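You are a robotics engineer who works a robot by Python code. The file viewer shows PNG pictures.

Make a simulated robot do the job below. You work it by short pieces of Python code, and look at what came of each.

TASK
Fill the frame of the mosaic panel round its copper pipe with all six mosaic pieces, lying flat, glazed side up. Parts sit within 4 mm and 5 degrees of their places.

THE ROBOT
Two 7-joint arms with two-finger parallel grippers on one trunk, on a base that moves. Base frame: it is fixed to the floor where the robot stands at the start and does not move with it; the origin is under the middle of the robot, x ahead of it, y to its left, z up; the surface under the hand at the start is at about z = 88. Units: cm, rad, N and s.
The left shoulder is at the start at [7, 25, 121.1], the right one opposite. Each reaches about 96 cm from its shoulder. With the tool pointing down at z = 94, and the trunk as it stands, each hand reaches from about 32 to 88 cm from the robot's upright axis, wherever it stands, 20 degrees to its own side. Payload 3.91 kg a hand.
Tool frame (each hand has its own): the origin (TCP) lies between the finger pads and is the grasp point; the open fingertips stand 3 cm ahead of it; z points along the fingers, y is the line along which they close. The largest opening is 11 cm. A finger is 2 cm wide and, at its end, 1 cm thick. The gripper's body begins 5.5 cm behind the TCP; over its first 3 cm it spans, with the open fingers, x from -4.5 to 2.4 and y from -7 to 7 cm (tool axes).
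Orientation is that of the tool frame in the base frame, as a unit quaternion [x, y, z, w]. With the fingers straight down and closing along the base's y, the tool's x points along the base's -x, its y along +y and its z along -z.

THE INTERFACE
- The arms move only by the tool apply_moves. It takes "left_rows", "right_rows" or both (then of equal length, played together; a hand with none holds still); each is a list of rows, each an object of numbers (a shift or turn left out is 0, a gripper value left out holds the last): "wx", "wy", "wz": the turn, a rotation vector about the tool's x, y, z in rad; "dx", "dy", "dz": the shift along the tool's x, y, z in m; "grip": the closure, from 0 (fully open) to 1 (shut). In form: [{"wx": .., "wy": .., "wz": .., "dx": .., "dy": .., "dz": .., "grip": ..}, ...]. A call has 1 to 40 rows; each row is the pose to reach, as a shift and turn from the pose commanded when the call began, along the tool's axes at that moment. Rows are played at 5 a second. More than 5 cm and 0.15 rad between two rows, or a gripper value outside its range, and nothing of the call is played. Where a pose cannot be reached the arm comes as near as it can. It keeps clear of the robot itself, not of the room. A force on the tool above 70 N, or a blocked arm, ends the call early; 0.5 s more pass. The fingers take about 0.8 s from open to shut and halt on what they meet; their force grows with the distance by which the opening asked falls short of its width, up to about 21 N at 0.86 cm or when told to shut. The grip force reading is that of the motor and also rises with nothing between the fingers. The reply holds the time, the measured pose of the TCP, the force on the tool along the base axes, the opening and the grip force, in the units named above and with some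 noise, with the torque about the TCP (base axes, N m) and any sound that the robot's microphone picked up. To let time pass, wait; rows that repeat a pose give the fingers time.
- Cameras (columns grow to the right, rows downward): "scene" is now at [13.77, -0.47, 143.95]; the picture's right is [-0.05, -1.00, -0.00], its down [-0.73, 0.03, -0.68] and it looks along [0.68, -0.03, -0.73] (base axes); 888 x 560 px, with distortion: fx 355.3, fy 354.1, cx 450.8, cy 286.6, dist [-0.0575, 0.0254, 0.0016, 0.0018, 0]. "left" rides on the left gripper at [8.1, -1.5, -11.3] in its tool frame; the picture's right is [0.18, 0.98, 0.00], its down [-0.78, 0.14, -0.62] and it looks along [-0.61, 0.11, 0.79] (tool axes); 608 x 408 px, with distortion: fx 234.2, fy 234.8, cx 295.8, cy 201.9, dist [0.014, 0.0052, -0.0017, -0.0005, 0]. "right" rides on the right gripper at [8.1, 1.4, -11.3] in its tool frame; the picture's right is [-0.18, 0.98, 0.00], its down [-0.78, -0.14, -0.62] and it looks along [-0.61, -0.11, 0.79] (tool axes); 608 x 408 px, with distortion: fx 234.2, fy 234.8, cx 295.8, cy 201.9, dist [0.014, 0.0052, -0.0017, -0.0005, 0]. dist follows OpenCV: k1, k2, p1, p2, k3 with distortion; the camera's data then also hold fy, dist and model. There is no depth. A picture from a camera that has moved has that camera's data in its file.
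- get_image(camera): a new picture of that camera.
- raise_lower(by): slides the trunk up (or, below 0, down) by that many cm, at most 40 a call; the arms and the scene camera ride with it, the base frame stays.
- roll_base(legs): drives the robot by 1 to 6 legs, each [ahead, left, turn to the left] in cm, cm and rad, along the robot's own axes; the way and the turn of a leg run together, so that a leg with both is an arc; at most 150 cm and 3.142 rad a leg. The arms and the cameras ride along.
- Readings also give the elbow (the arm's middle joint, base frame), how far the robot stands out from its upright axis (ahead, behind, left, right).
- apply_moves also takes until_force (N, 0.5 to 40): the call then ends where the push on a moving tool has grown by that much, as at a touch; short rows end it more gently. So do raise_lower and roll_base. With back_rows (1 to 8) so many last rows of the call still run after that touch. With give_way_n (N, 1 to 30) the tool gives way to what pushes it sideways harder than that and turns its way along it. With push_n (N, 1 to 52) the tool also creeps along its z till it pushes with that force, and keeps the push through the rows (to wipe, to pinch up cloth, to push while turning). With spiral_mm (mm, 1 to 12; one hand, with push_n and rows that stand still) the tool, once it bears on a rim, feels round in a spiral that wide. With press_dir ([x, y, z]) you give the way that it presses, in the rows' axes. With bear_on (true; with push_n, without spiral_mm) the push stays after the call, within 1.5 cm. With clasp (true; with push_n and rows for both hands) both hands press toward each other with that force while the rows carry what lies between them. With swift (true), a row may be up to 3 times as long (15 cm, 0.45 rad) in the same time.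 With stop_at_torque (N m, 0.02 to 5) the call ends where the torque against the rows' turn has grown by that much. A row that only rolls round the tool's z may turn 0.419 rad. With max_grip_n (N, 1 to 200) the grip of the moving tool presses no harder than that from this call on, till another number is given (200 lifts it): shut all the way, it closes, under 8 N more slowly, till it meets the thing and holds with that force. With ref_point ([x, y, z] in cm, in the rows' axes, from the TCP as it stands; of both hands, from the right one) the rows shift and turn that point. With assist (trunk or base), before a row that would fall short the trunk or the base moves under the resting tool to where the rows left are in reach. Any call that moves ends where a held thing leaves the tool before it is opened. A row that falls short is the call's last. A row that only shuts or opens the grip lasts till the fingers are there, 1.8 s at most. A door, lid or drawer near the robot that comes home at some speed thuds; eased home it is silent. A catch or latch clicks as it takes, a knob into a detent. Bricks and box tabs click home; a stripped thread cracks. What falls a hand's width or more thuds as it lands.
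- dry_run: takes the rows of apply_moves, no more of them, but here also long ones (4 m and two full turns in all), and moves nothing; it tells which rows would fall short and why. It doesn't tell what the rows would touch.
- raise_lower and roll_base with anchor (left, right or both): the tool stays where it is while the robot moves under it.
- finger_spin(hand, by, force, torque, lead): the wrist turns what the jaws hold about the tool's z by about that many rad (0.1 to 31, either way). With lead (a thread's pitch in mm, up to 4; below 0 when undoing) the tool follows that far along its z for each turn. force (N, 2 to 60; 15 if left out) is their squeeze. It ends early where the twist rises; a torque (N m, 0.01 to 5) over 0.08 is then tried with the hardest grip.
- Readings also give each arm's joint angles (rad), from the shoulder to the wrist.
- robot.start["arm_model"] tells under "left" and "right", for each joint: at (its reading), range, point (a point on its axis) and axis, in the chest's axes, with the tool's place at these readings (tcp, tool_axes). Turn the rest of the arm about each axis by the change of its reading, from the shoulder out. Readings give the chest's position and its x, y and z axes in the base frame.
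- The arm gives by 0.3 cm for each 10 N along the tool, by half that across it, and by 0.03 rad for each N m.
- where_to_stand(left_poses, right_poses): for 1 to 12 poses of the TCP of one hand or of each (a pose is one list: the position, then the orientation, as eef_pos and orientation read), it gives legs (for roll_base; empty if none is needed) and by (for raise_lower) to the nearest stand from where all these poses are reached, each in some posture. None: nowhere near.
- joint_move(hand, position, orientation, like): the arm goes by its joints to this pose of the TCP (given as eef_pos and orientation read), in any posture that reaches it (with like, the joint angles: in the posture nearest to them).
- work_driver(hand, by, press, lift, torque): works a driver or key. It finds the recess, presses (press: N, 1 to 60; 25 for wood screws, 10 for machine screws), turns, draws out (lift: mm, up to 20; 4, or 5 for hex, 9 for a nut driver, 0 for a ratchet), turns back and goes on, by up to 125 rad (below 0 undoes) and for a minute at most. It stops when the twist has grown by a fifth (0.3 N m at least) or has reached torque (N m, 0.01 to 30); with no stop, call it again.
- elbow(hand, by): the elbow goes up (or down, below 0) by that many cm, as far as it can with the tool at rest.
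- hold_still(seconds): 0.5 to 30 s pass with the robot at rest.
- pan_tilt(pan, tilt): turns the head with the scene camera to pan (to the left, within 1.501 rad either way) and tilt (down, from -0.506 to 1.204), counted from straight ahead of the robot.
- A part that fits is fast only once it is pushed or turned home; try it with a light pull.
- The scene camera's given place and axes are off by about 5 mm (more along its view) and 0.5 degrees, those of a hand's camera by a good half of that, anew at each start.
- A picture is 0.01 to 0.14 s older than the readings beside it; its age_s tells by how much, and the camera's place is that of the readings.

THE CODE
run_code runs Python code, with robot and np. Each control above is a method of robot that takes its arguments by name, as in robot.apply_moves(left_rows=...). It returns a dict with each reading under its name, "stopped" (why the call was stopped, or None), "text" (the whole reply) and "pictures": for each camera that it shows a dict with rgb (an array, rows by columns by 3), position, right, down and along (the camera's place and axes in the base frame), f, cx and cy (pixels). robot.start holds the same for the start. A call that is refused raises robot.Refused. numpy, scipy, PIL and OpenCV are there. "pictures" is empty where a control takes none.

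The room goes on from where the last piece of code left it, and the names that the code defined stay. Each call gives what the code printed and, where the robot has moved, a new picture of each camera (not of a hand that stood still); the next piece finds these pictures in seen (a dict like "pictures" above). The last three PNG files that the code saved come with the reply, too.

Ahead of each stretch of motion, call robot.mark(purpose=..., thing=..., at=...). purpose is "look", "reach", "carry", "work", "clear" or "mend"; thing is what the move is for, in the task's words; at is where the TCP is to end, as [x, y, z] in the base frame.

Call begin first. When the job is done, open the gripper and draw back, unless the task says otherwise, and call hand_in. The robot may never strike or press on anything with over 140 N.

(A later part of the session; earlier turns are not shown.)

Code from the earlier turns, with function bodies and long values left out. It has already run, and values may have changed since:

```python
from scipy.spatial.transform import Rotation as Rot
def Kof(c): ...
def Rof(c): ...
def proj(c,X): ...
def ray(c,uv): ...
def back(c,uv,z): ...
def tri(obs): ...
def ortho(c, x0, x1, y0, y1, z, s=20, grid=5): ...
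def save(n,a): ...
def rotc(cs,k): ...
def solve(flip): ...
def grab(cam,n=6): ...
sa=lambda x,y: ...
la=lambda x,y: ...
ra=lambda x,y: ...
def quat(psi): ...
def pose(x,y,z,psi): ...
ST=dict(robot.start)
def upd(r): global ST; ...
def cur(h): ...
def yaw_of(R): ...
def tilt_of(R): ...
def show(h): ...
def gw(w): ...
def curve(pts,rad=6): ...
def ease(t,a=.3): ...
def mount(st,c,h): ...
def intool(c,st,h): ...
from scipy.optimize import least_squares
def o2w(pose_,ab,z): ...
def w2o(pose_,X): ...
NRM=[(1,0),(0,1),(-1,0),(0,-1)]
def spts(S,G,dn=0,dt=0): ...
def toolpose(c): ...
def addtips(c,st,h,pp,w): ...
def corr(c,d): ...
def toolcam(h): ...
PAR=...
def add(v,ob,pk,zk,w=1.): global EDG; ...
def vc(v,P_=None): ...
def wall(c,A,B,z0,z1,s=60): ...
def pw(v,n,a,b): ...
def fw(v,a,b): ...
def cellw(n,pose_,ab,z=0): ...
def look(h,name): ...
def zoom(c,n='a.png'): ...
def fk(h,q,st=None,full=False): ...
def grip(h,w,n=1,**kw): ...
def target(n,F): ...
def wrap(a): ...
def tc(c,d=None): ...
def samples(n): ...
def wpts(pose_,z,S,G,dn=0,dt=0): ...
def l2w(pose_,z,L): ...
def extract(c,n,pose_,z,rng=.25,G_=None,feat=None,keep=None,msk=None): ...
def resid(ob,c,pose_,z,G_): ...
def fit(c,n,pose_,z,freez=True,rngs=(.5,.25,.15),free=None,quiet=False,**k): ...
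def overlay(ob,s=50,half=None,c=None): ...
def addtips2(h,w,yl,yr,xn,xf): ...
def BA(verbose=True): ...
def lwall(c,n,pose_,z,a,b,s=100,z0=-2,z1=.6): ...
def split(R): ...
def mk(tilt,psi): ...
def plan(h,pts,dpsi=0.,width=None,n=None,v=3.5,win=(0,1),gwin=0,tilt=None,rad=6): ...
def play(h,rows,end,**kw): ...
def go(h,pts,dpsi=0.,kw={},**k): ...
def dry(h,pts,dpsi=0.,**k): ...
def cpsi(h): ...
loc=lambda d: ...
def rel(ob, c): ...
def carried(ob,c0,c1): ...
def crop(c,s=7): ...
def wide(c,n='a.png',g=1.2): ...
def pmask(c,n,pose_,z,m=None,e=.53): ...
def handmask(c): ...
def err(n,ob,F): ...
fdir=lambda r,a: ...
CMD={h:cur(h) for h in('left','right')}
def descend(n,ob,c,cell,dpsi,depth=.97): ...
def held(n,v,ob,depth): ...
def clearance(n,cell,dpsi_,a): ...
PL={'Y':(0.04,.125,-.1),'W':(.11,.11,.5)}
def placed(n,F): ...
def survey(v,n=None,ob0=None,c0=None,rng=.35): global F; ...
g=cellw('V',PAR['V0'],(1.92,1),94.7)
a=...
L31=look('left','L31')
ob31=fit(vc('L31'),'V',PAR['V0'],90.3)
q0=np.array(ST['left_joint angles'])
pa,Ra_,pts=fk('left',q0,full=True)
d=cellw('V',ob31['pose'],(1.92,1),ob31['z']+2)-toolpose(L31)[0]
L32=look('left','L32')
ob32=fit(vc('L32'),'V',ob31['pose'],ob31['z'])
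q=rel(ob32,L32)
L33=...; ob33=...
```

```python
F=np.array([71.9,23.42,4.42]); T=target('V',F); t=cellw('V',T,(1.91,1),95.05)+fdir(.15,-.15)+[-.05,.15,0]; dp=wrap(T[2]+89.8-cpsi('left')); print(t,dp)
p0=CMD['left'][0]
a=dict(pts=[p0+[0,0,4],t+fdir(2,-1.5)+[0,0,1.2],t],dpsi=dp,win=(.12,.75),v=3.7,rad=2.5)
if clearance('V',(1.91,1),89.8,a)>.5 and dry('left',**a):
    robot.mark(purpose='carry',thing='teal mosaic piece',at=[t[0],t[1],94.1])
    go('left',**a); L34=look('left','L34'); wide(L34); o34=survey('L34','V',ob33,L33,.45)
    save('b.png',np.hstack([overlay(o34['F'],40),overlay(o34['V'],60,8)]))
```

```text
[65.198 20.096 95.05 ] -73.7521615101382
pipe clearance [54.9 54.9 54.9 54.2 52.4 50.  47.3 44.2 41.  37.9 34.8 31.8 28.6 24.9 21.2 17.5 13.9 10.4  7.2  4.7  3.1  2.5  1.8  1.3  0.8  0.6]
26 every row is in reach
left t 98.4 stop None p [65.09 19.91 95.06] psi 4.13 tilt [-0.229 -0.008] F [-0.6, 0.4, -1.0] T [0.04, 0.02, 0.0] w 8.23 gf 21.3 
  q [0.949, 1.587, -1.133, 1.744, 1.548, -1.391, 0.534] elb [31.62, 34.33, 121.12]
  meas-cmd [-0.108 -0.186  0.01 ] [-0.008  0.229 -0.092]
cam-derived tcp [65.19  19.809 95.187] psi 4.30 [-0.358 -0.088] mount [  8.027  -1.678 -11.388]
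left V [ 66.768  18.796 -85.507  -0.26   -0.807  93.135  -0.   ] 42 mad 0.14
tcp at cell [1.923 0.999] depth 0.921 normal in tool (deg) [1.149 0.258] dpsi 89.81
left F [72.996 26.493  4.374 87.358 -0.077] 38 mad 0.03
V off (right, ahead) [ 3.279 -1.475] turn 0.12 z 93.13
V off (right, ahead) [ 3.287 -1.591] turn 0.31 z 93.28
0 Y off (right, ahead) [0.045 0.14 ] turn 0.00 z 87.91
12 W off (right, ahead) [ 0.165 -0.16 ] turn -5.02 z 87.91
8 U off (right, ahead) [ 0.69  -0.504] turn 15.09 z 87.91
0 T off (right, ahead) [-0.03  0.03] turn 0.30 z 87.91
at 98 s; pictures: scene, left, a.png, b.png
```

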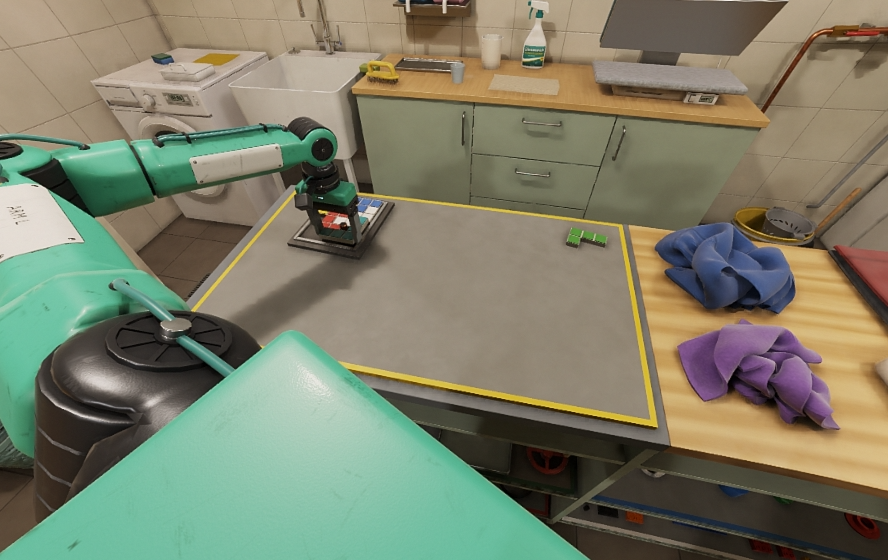

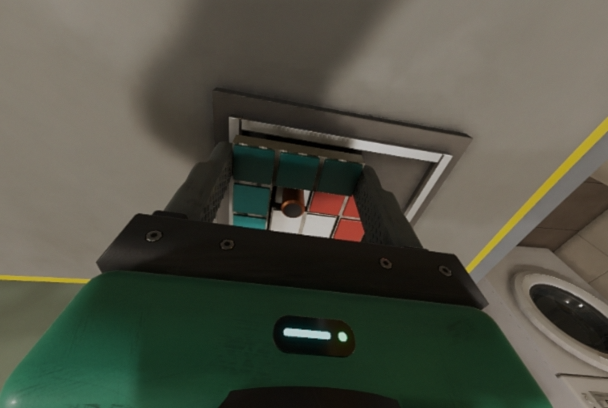

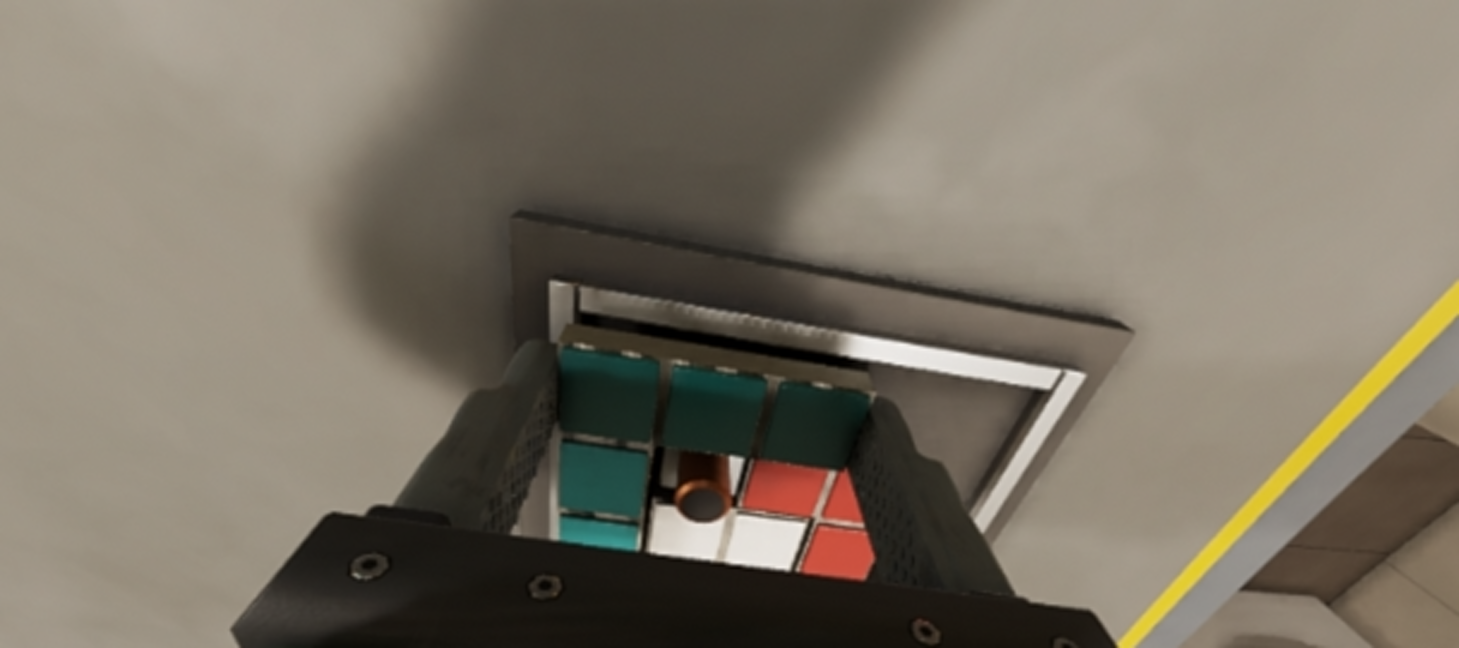

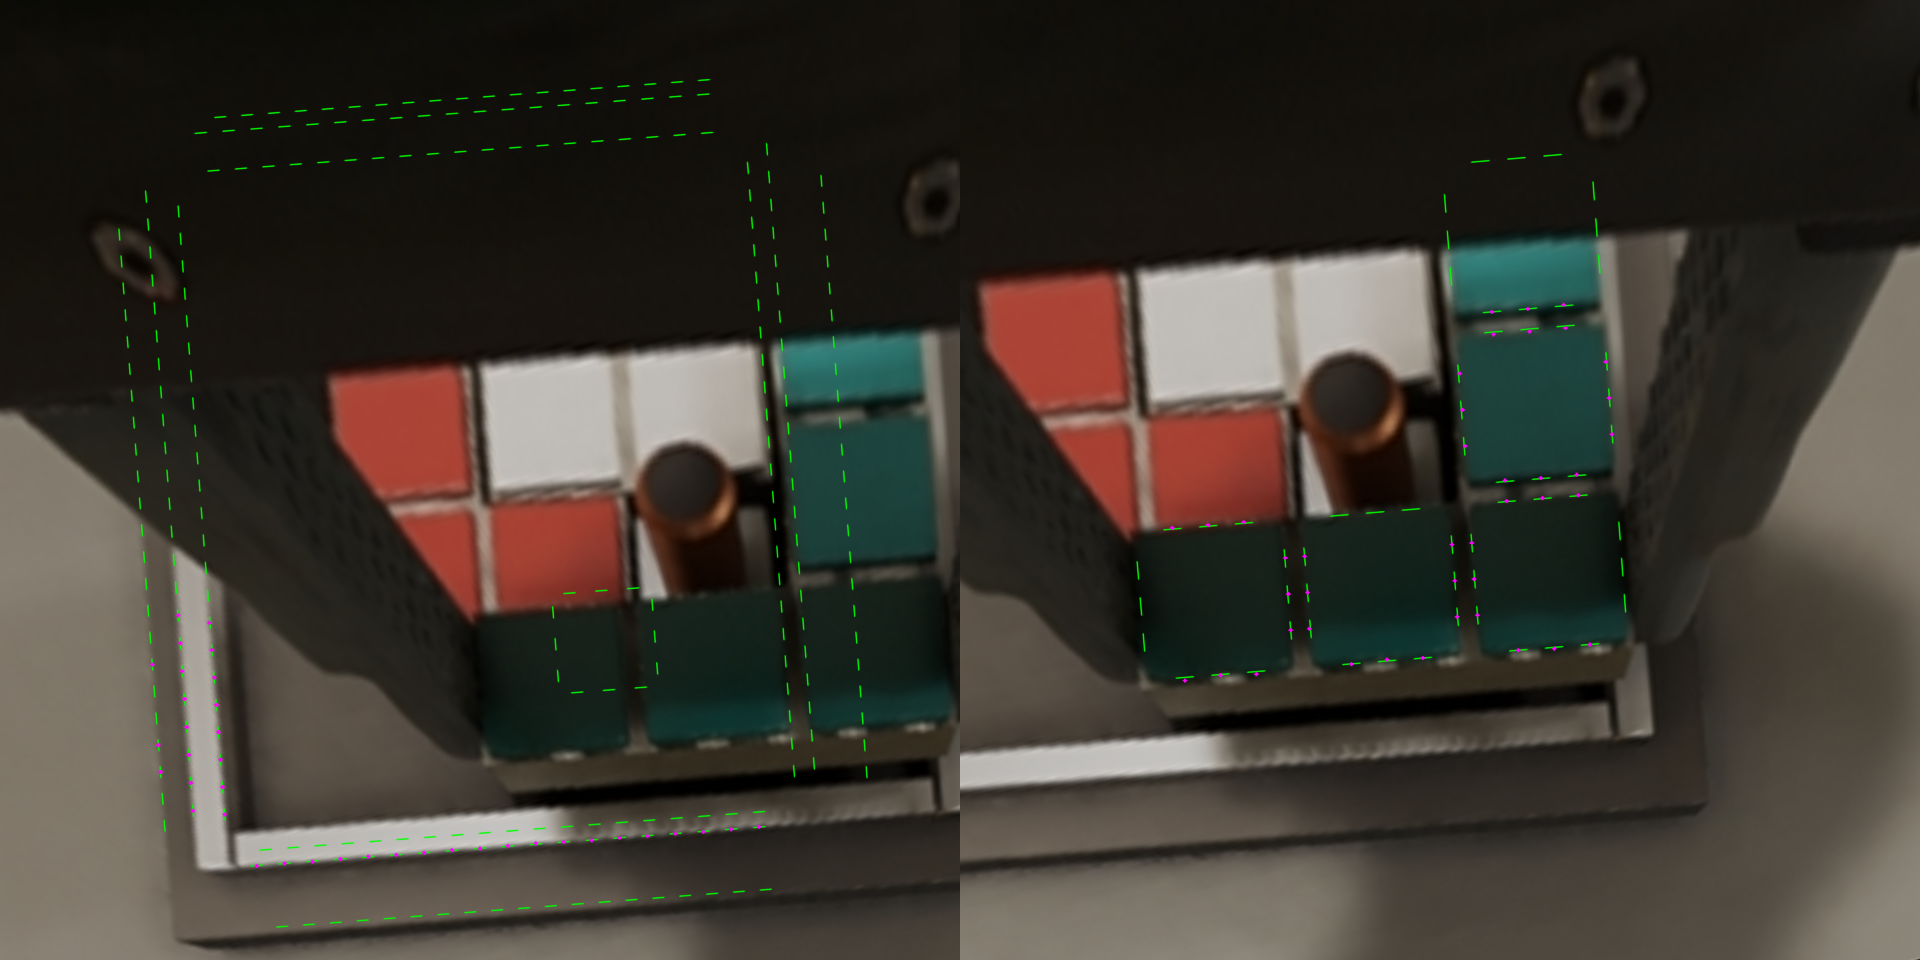

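```python
_s=samples
def samples(n):
    S=_s(n)
    if n=='F':
        S=np.vstack([S]+[[2.5*m[0],3*m[1],*m,2,s*((8.4 if m[0] else 7)+t),-1] for m in NRM for s in(1,-1) for t in(-.3,.05,.4)])
    return S
F=np.array([71.95,23.38,4.42]); o34=survey('L34','V',ob33,L33,.35)
o=fit(vc('L34'),'V',o34['V']['pose'][:3],o34['V']['z'],rngs=(.2,.15)); rel(o,L34); err('V',o,F)
o=held('V','L34',o,1.0); err('V',o,F)
save('b.png',overlay(o34['F'],50))
```

```text
left V [ 66.768  18.796 -85.507  -0.26   -0.807  93.135  -0.   ] 42 mad 0.14
tcp at cell [1.923 0.999] depth 0.921 normal in tool (deg) [1.149 0.258] dpsi 89.81
left F [71.944 23.379  4.438 91.03  -0.004] 50 mad 0.05
V off (right, ahead) [ 0.248 -0.193] turn 0.06 z 93.13
V off (right, ahead) [ 0.256 -0.309] turn 0.24 z 93.28
0 Y off (right, ahead) [0.045 0.14 ] turn 0.00 z 91.58
10 W off (right, ahead) [0.073 0.174] turn 0.60 z 91.58
14 U off (right, ahead) [0.011 0.118] turn 0.22 z 91.58
0 T off (right, ahead) [-0.03  0.03] turn 0.30 z 91.58
left V [ 66.733  18.79  -85.349  93.186  -0.   ] 41 mad 0.20
tcp at cell [1.92  0.993] depth 0.999 normal in tool (deg) [ 0.364 -0.061] dpsi 89.65
V off (right, ahead) [ 0.251 -0.228] turn 0.21 z 93.19
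left V [ 66.732  18.79  -85.362  93.187   0.   ] 41 mad 0.18
V off (right, ahead) [ 0.251 -0.229] turn 0.20 z 93.19
at 98 s; pictures: b.png
```

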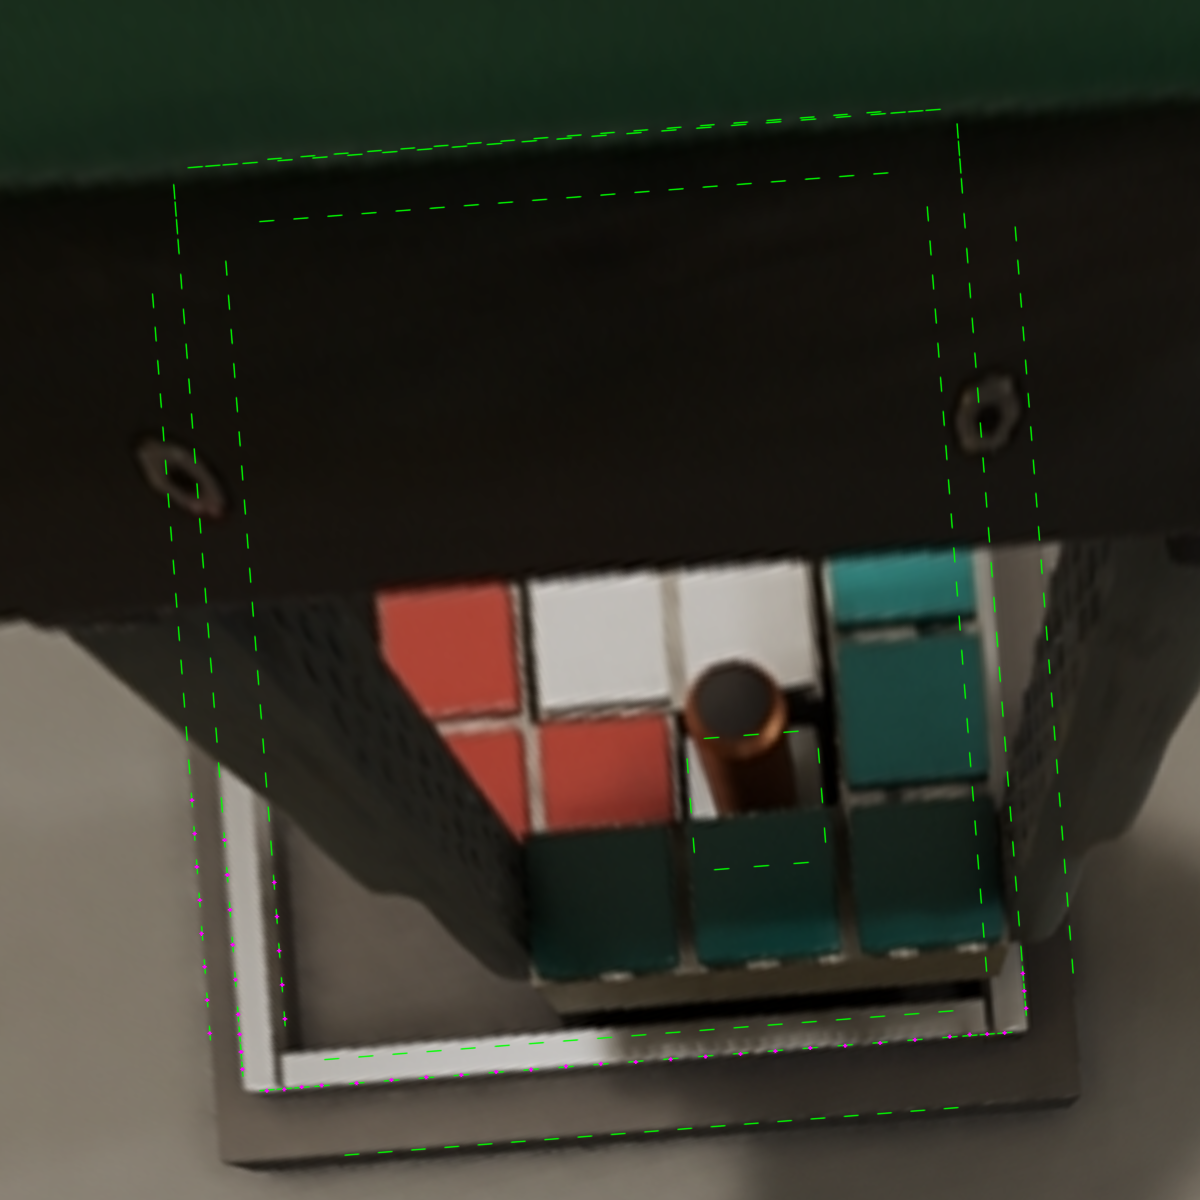

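```python
q=CMD['left'][0]+fdir(-.09,.13)
go('left',[q+[0,0,-.2],q+[0,0,-1.0]],n=8,rad=.15,kw=dict(until_force=3.5))
L35=look('left','L35'); wide(L35); ob33=held('V','L33',ob33,1.0); o35=survey('L35','V',ob33,L33)
```

```text
left t 100.3 stop None p [65.21 19.86 94.14] psi 4.13 tilt [-0.229 -0.008] F [0.4, 1.5, -1.6] T [0.0, -0.03, 0.02] w 8.23 gf 20.7 
  q [0.935, 1.58, -1.14, 1.733, 1.545, -1.37, 0.529] elb [31.52, 34.17, 120.69]
  meas-cmd [-0.11  -0.336  0.09 ] [-0.008  0.229 -0.092]
cam-derived tcp [65.319 20.118 94.181] psi 4.25 [-0.42  -0.012] mount [  7.982  -1.331 -11.308]
left V [ 56.462 -39.716 -11.268  90.369   0.016] 43 mad 0.26
left V [ 66.894  19.105 -85.444   0.394  -0.735  92.14    0.   ] 42 mad 0.17
tcp at cell [1.922 0.991] depth 0.946 normal in tool (deg) [ 1.182 -0.319] dpsi 89.69
left F [71.95  23.542  4.343 91.005 -0.008] 52 mad 0.02
V off (right, ahead) [ 0.12  -0.055] turn 0.21 z 92.14
V off (right, ahead) [ 0.125 -0.1  ] turn 0.32 z 92.17
0 Y off (right, ahead) [0.045 0.14 ] turn 0.00 z 91.56
6 W off (right, ahead) [0.095 0.123] turn 0.23 z 91.56
16 U off (right, ahead) [0.023 0.109] turn 0.12 z 91.56
0 T off (right, ahead) [-0.03  0.03] turn 0.30 z 91.56
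at 100 s; pictures: scene, left, a.png
```

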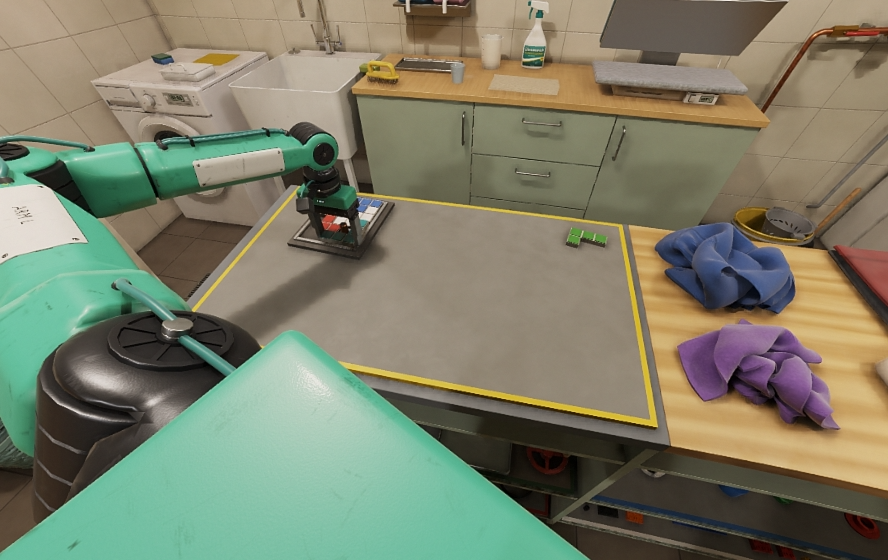

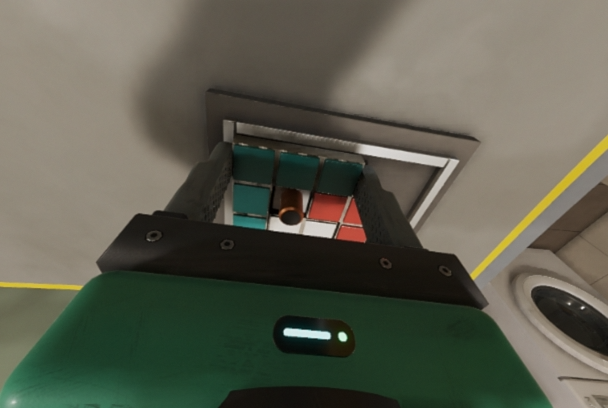

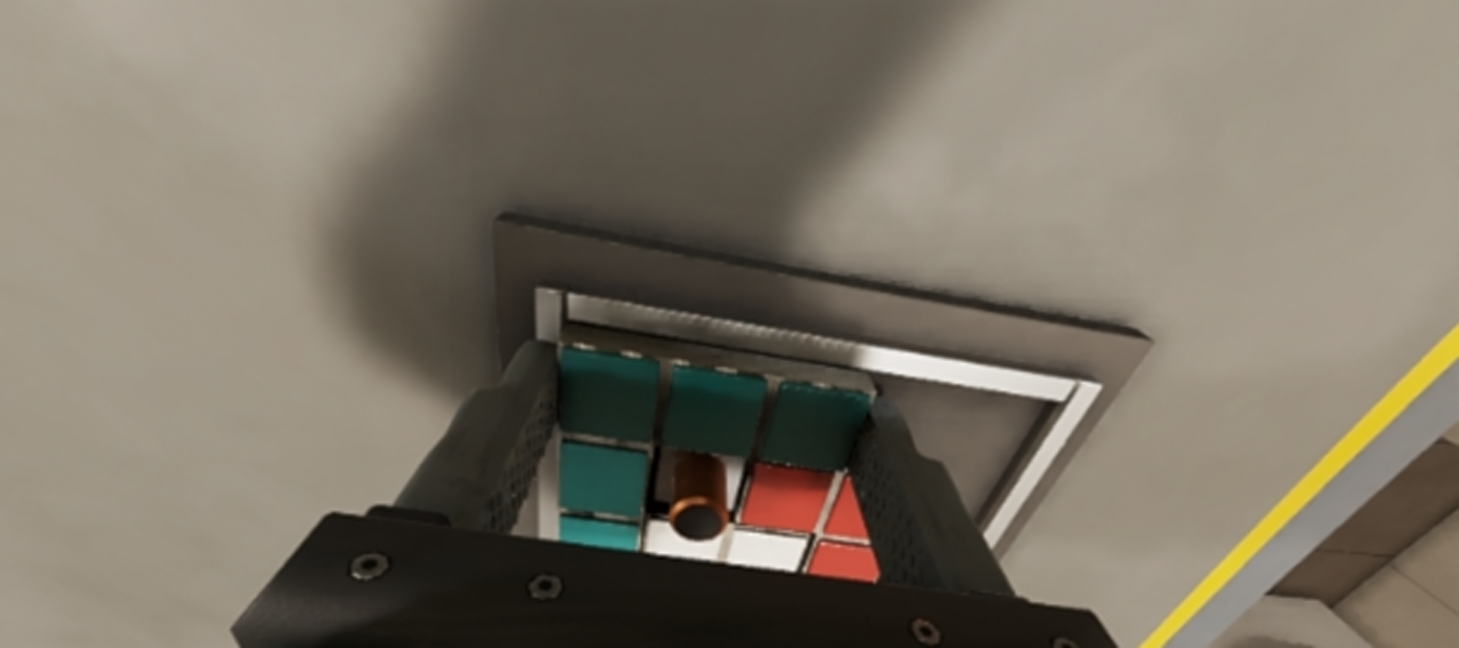

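```python
robot.mark(purpose='clear',thing='teal mosaic piece',at=(CMD['left'][0]+[0,0,7]).tolist())
grip('left',9.2); PL['V']=(.12,-.06,.2)
L36=look('left','L36'); zoom(L36); o36=survey('L36')
fit(vc('L36'),'V',np.r_[o36['V']['pose'],0,0],o36['V']['z'],rngs=(.2,.15));
```

```text
left t 100.9 stop None p [65.18 19.85 94.14] psi 4.36 tilt [-0.339 -0.128] F [0.5, -0.8, 0.2] T [-0.03, 0.05, -0.01] w 9.24 gf 0.1 
  q [0.935, 1.58, -1.14, 1.731, 1.546, -1.37, 0.529] elb [31.52, 34.17, 120.69]
cam-derived tcp [65.289 20.11  94.173] psi 4.28 [-0.465 -0.07 ] mount [  8.     -1.311 -11.289]
left F [71.944 23.544  4.36  91.007 -0.008] 50 mad 0.03
0 Y off (right, ahead) [0.045 0.14 ] turn 0.00 z 91.56
7 W off (right, ahead) [0.115 0.149] turn 0.26 z 91.56
22 U off (right, ahead) [0.007 0.105] turn 0.44 z 91.56
0 T off (right, ahead) [-0.03  0.03] turn 0.30 z 91.56
49 V off (right, ahead) [ 0.105 -0.065] turn 0.31 z 91.56
left V [ 66.852  19.118 274.386  -0.757  -0.212  91.597  -0.004] 49 mad 0.14
at 101 s; pictures: scene, left, a.png
```

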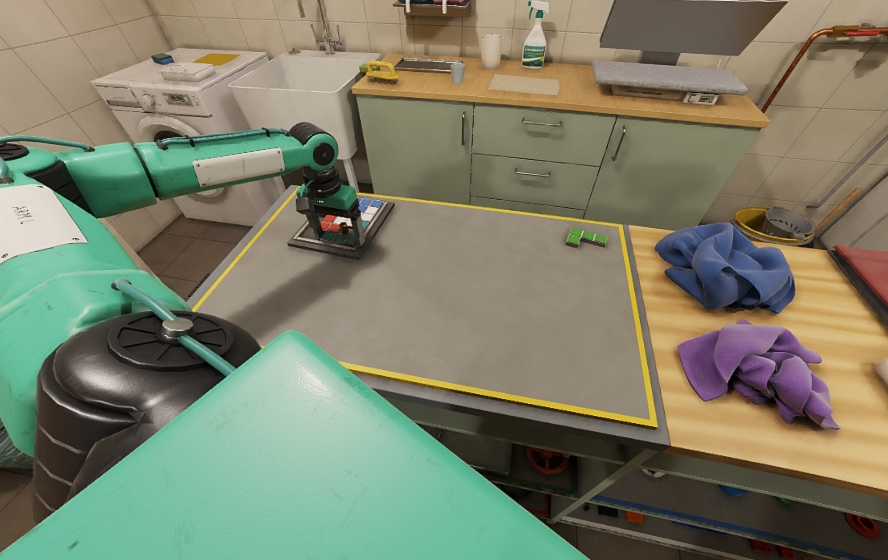

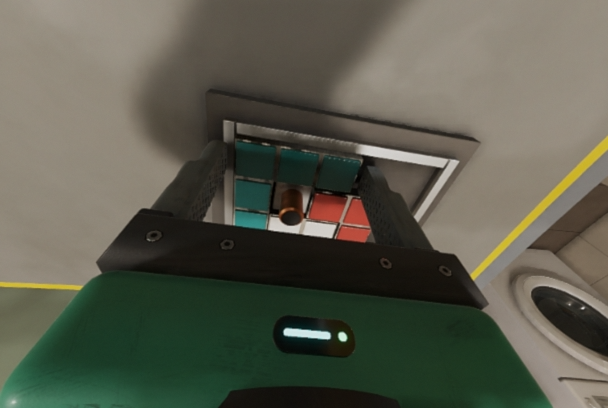

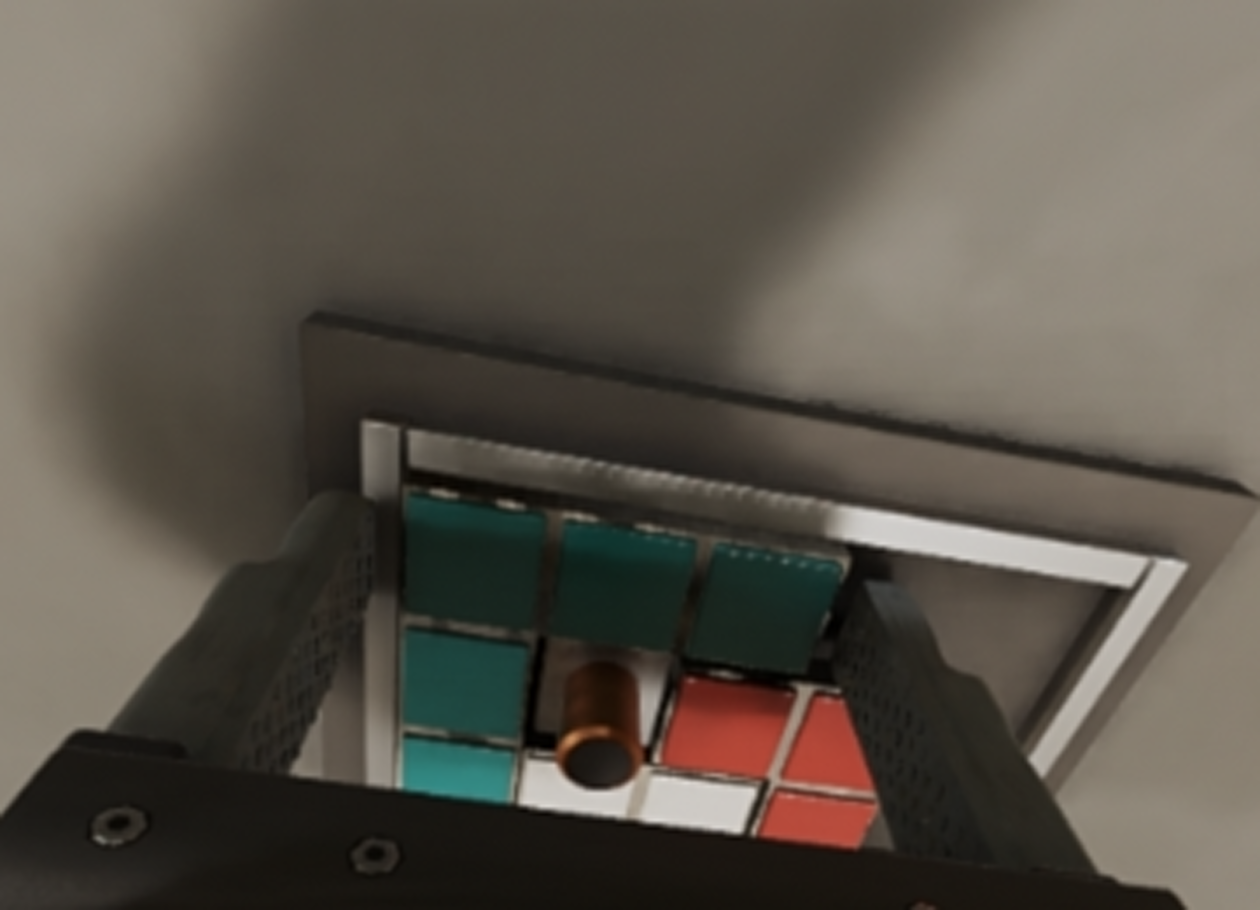

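```python
PL['V']=(.105,-.08,.3)
g=cellw('L',PAR['L0'],(1.0,1),94.7)+[-.15,.25,0]; p0=CMD['left'][0]; print(g)
a=dict(pts=[p0+[0,0,9.5],g+[0,0,7],g],dpsi=PAR['L0'][2]-90-cpsi('left'),width=4.6,gwin=.4,win=(.22,.9),tilt=(0,0),v=4,rad=4)
if dry('left',**{**a,'pts':a['pts'][:2]+[g-[0,0,2.5]]}):
    robot.mark(purpose='reach',thing='green mosaic piece',at=[g[0],g[1],92.3])
    go('left',**a); L37=look('left','L37'); zoom(L37)
    ob37=fit(vc('L37'),'L',PAR['L0'],90.3); rel(ob37,L37); save('b.png',overlay(ob37,60))
```

```text
[ 86.377 -32.24   94.7  ]
26 every row is in reach
left t 107.2 stop None p [ 86.6  -32.33  94.57] psi -93.97 tilt [0.011 0.324] F [0.3, 0.1, -0.5] T [0.02, 0.03, 0.02] w 4.65 gf 0.0 
  q [1.379, 0.211, -1.269, 0.681, 1.248, -1.583, -0.904] elb [57.8, -8.89, 114.27]
  meas-cmd [ 0.223 -0.09  -0.13 ] [ 0.324 -0.012  0.187]
cam-derived tcp [ 86.754 -32.541  94.75 ] psi -93.86 [-0.019  0.28 ] mount [  7.957  -1.402 -11.415]
left L [ 85.984 -31.844  -3.993  90.398   0.013] 40 mad 0.17
tcp at cell [0.979 1.042] depth -1.352 normal in tool (deg) [ 0.278 -0.038] dpsi -89.86
at 107 s; pictures: scene, left, a.png, b.png
```

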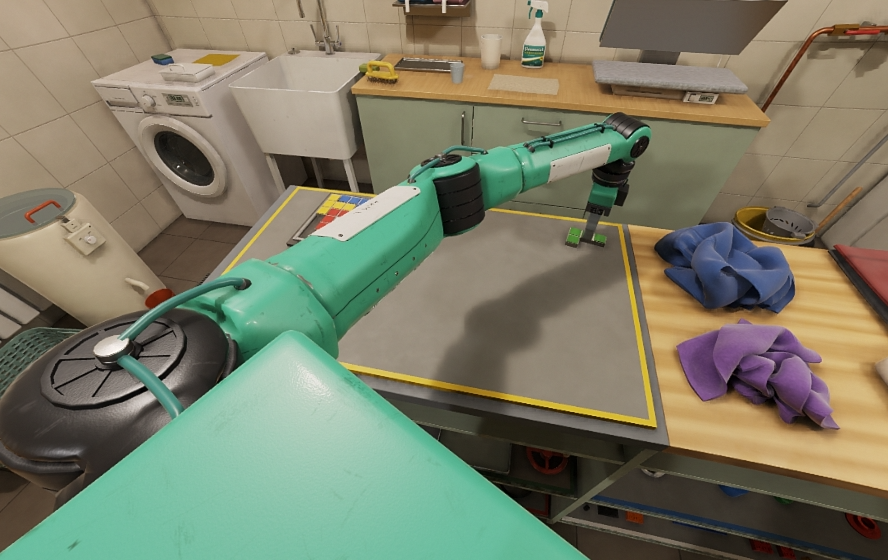

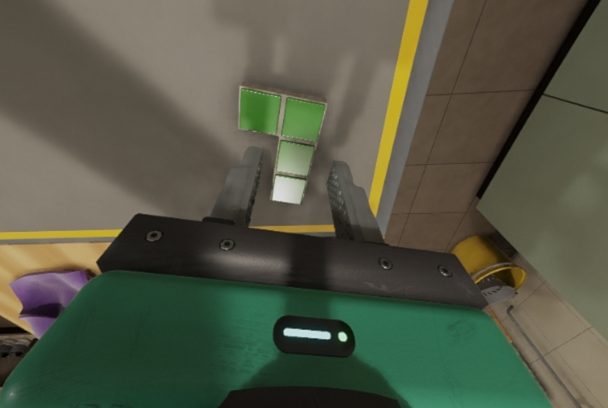

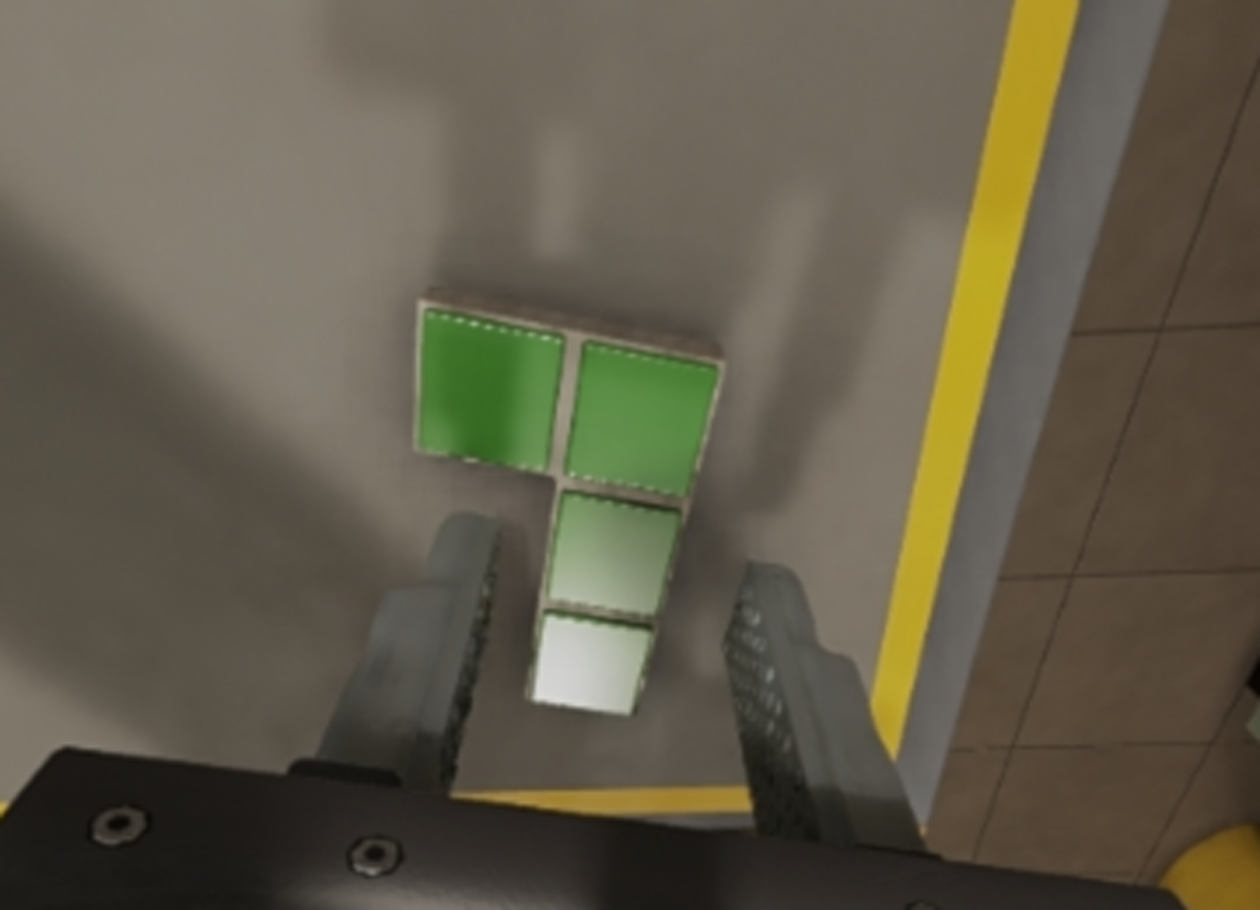

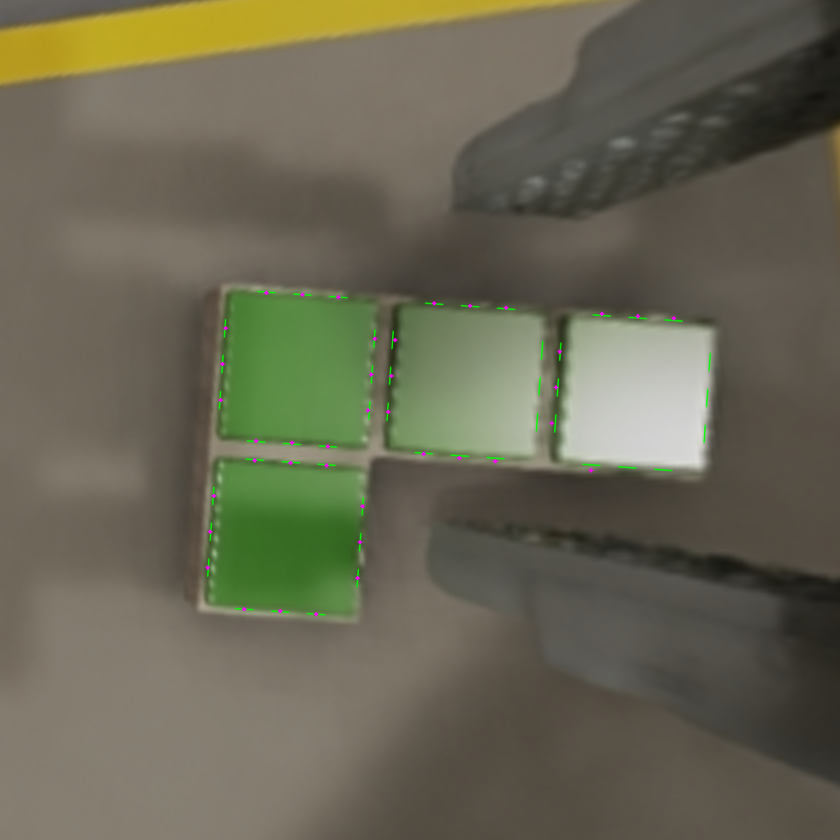

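```python
descend('L',ob37,L37,(1.0,1),-90,.94)
L38=look('left','L38'); ob38=fit(vc('L38'),'L',ob37['pose'],ob37['z']); q=rel(ob38,L38)
if 3-q[2]>.85:
    grip('left',1.5)
    L39=look('left','L39'); ob39=fit(vc('L39'),'L',ob38['pose'],ob38['z']); rel(ob39,L39); zoom(L39)
```

```text
d [-0.121 -0.05  -2.292]
left t 108.7 stop None p [ 86.46 -32.34  92.35] psi -93.97 tilt [0.011 0.324] F [-0.1, 1.6, -0.5] T [0.02, -0.02, 0.01] w 4.65 gf 0.0 
  q [1.349, 0.206, -1.269, 0.667, 1.234, -1.553, -0.909] elb [56.97, -9.02, 112.98]
  meas-cmd [ 0.204 -0.05  -0.058] [ 0.324 -0.012  0.323]
cam-derived tcp [ 86.534 -32.517  92.364] psi -93.96 [-0.049  0.314] mount [  7.982  -1.464 -11.255]
left L [ 85.922 -31.771  -4.253  90.352   0.005] 33 mad 0.18
tcp at cell [0.999 0.988] depth 0.988 normal in tool (deg) [ 0.31  -0.071] dpsi -89.71
left t 109.3 stop None p [ 86.43 -32.33  92.35] psi -93.97 tilt [-0.073  0.246] F [0.3, -0.2, 0.1] T [0.02, 0.02, 0.0] w 2.61 gf 20.9 
  q [1.351, 0.206, -1.269, 0.667, 1.234, -1.555, -0.909] elb [56.97, -9.02, 112.98]
cam-derived tcp [ 86.507 -32.503  92.373] psi -93.95 [-0.14   0.383] mount [  7.957  -1.459 -11.284]
left L [ 85.848 -31.745  -4.039  90.376  -0.001] 28 mad 0.17
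tcp at cell [1.003 1.004] depth 1.003 normal in tool (deg) [ 0.373 -0.166] dpsi -89.91
at 109 s; pictures: scene, left, a.png
```

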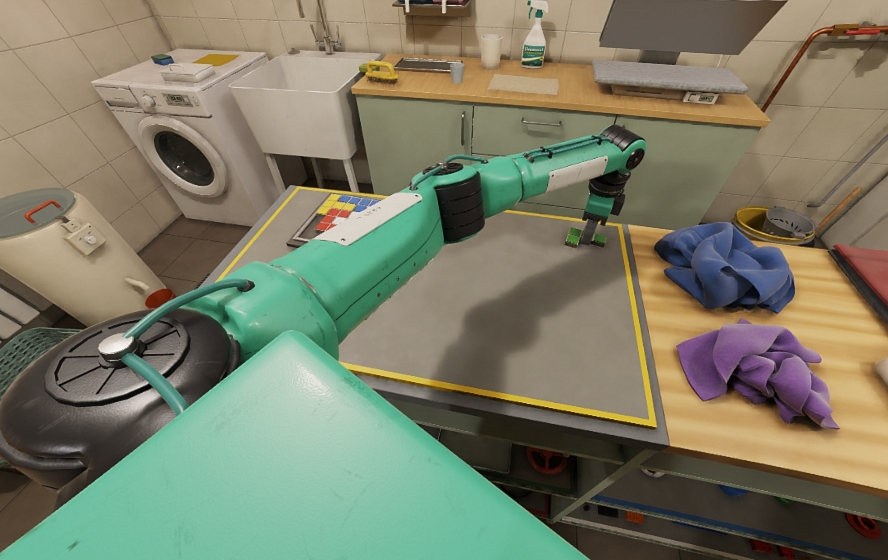

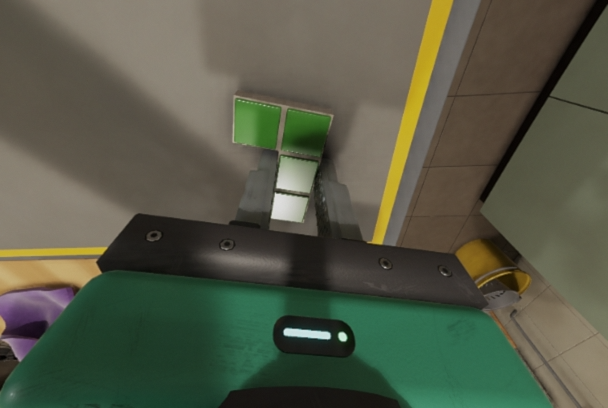

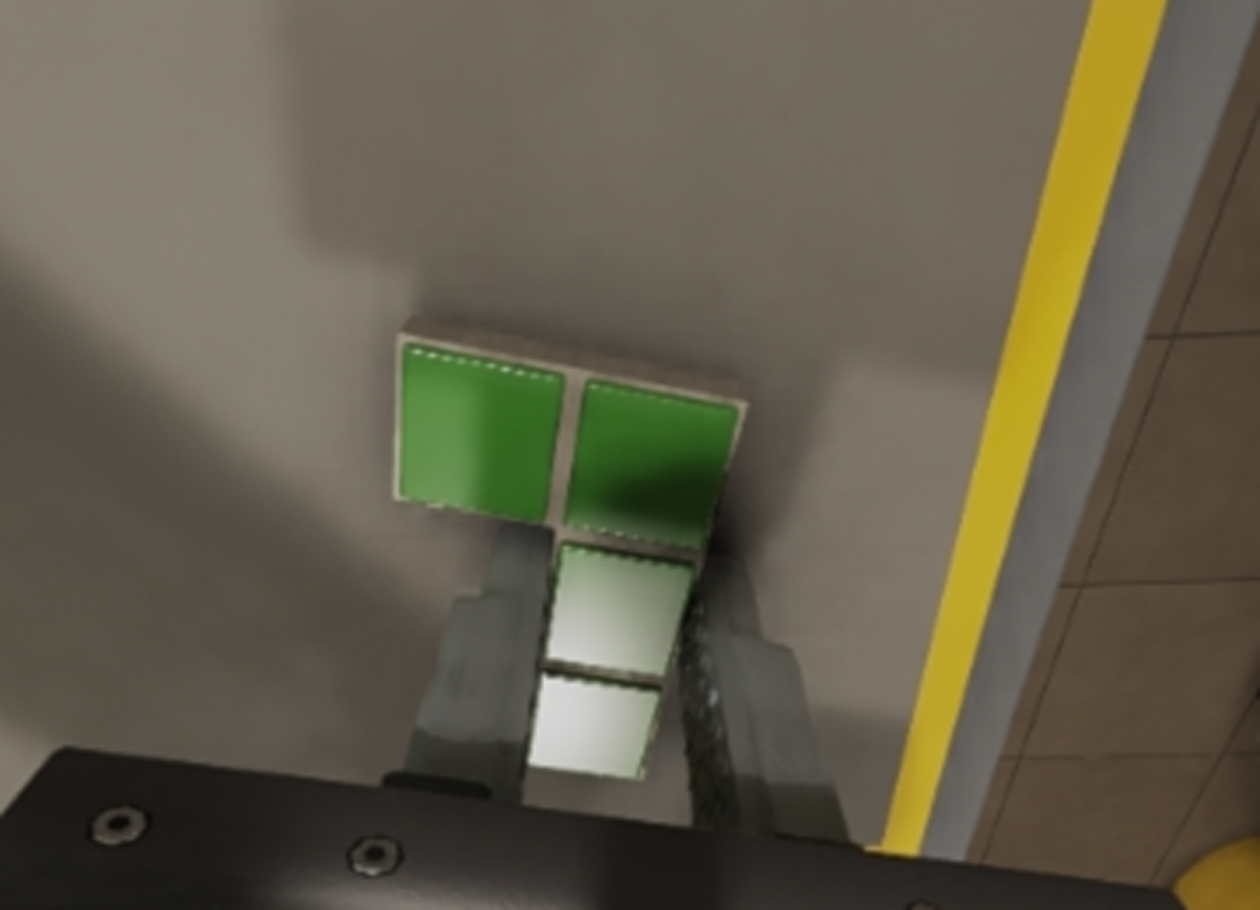

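```python
print('pipe top',tri([(vc('L16'),(286,128.5)),(vc('L27'),(504,60)),(vc('L5'),(176.5,20.5))]))
F=np.array([71.9,23.42,4.42]); T=target('L',F); t=cellw('L',T,(1,1),95.15)+fdir(-.07,-.07)+[0,.15,0]; dp=wrap(T[2]-90-cpsi('left')); print(t,dp)
p0=CMD['left'][0]
a=dict(pts=[p0+[0,0,4],[73,10,98.8],t+[.3,-.8,3.6],t],dpsi=dp,win=(.15,.8),v=3.8,rad=2.5)
if dry('left',**a):
    robot.mark(purpose='carry',thing='green mosaic piece',at=[t[0],t[1],94.6])
    go('left',**a); L40=look('left','L40'); wide(L40); o40=survey('L40','L',ob39,L39,.35)
    save('b.png',np.hstack([overlay(o40['F'],40),overlay(o40['L'],60,8)]))
```

```text
pipe top (array([68.022, 20.329, 93.293]), [array([-1.9, -1.1]), array([-0.8,  0.6]), array([ 0.3, -1.8])])
[67.204 28.896 95.15 ] 98.71488229441098
27 every row is in reach
left t 115.6 stop None p [67.12 28.67 95.22] psi 4.70 tilt [-0.353  0.215] F [0.3, -0.6, -0.8] T [0.0, 0.0, -0.01] w 2.61 gf 20.9 
  q [0.909, 1.604, -1.101, 1.52, 1.597, -1.384, 0.298] elb [30.84, 34.54, 121.54]
  meas-cmd [-0.084 -0.226  0.07 ] [0.216 0.352 0.28 ]
cam-derived tcp [67.135 28.626 95.215] psi 4.68 [-0.46   0.235] mount [  8.118  -1.608 -11.25 ]
left L [66.529 27.863 94.144 -0.979 -1.609 93.161  0.006] 32 mad 0.10
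tcp at cell [1.005 0.992] depth 0.951 normal in tool (deg) [1.962 1.378] dpsi -89.47
left F [72.012 23.404  4.428 90.844  0.013] 69 mad 0.18
L off (right, ahead) [ 0.033 -0.221] turn -0.28 z 93.16
L off (right, ahead) [ 0.016 -0.268] turn 0.16 z 93.21
0 Y off (right, ahead) [0.045 0.14 ] turn 0.00 z 91.39
33 W off (right, ahead) [0.147 0.109] turn 0.40 z 91.39
18 U off (right, ahead) [0.031 0.072] turn 0.20 z 91.39
0 T off (right, ahead) [-0.03  0.03] turn 0.30 z 91.39
52 V off (right, ahead) [ 0.117 -0.088] turn 0.09 z 91.39
at 116 s; pictures: scene, left, a.png, b.png
```

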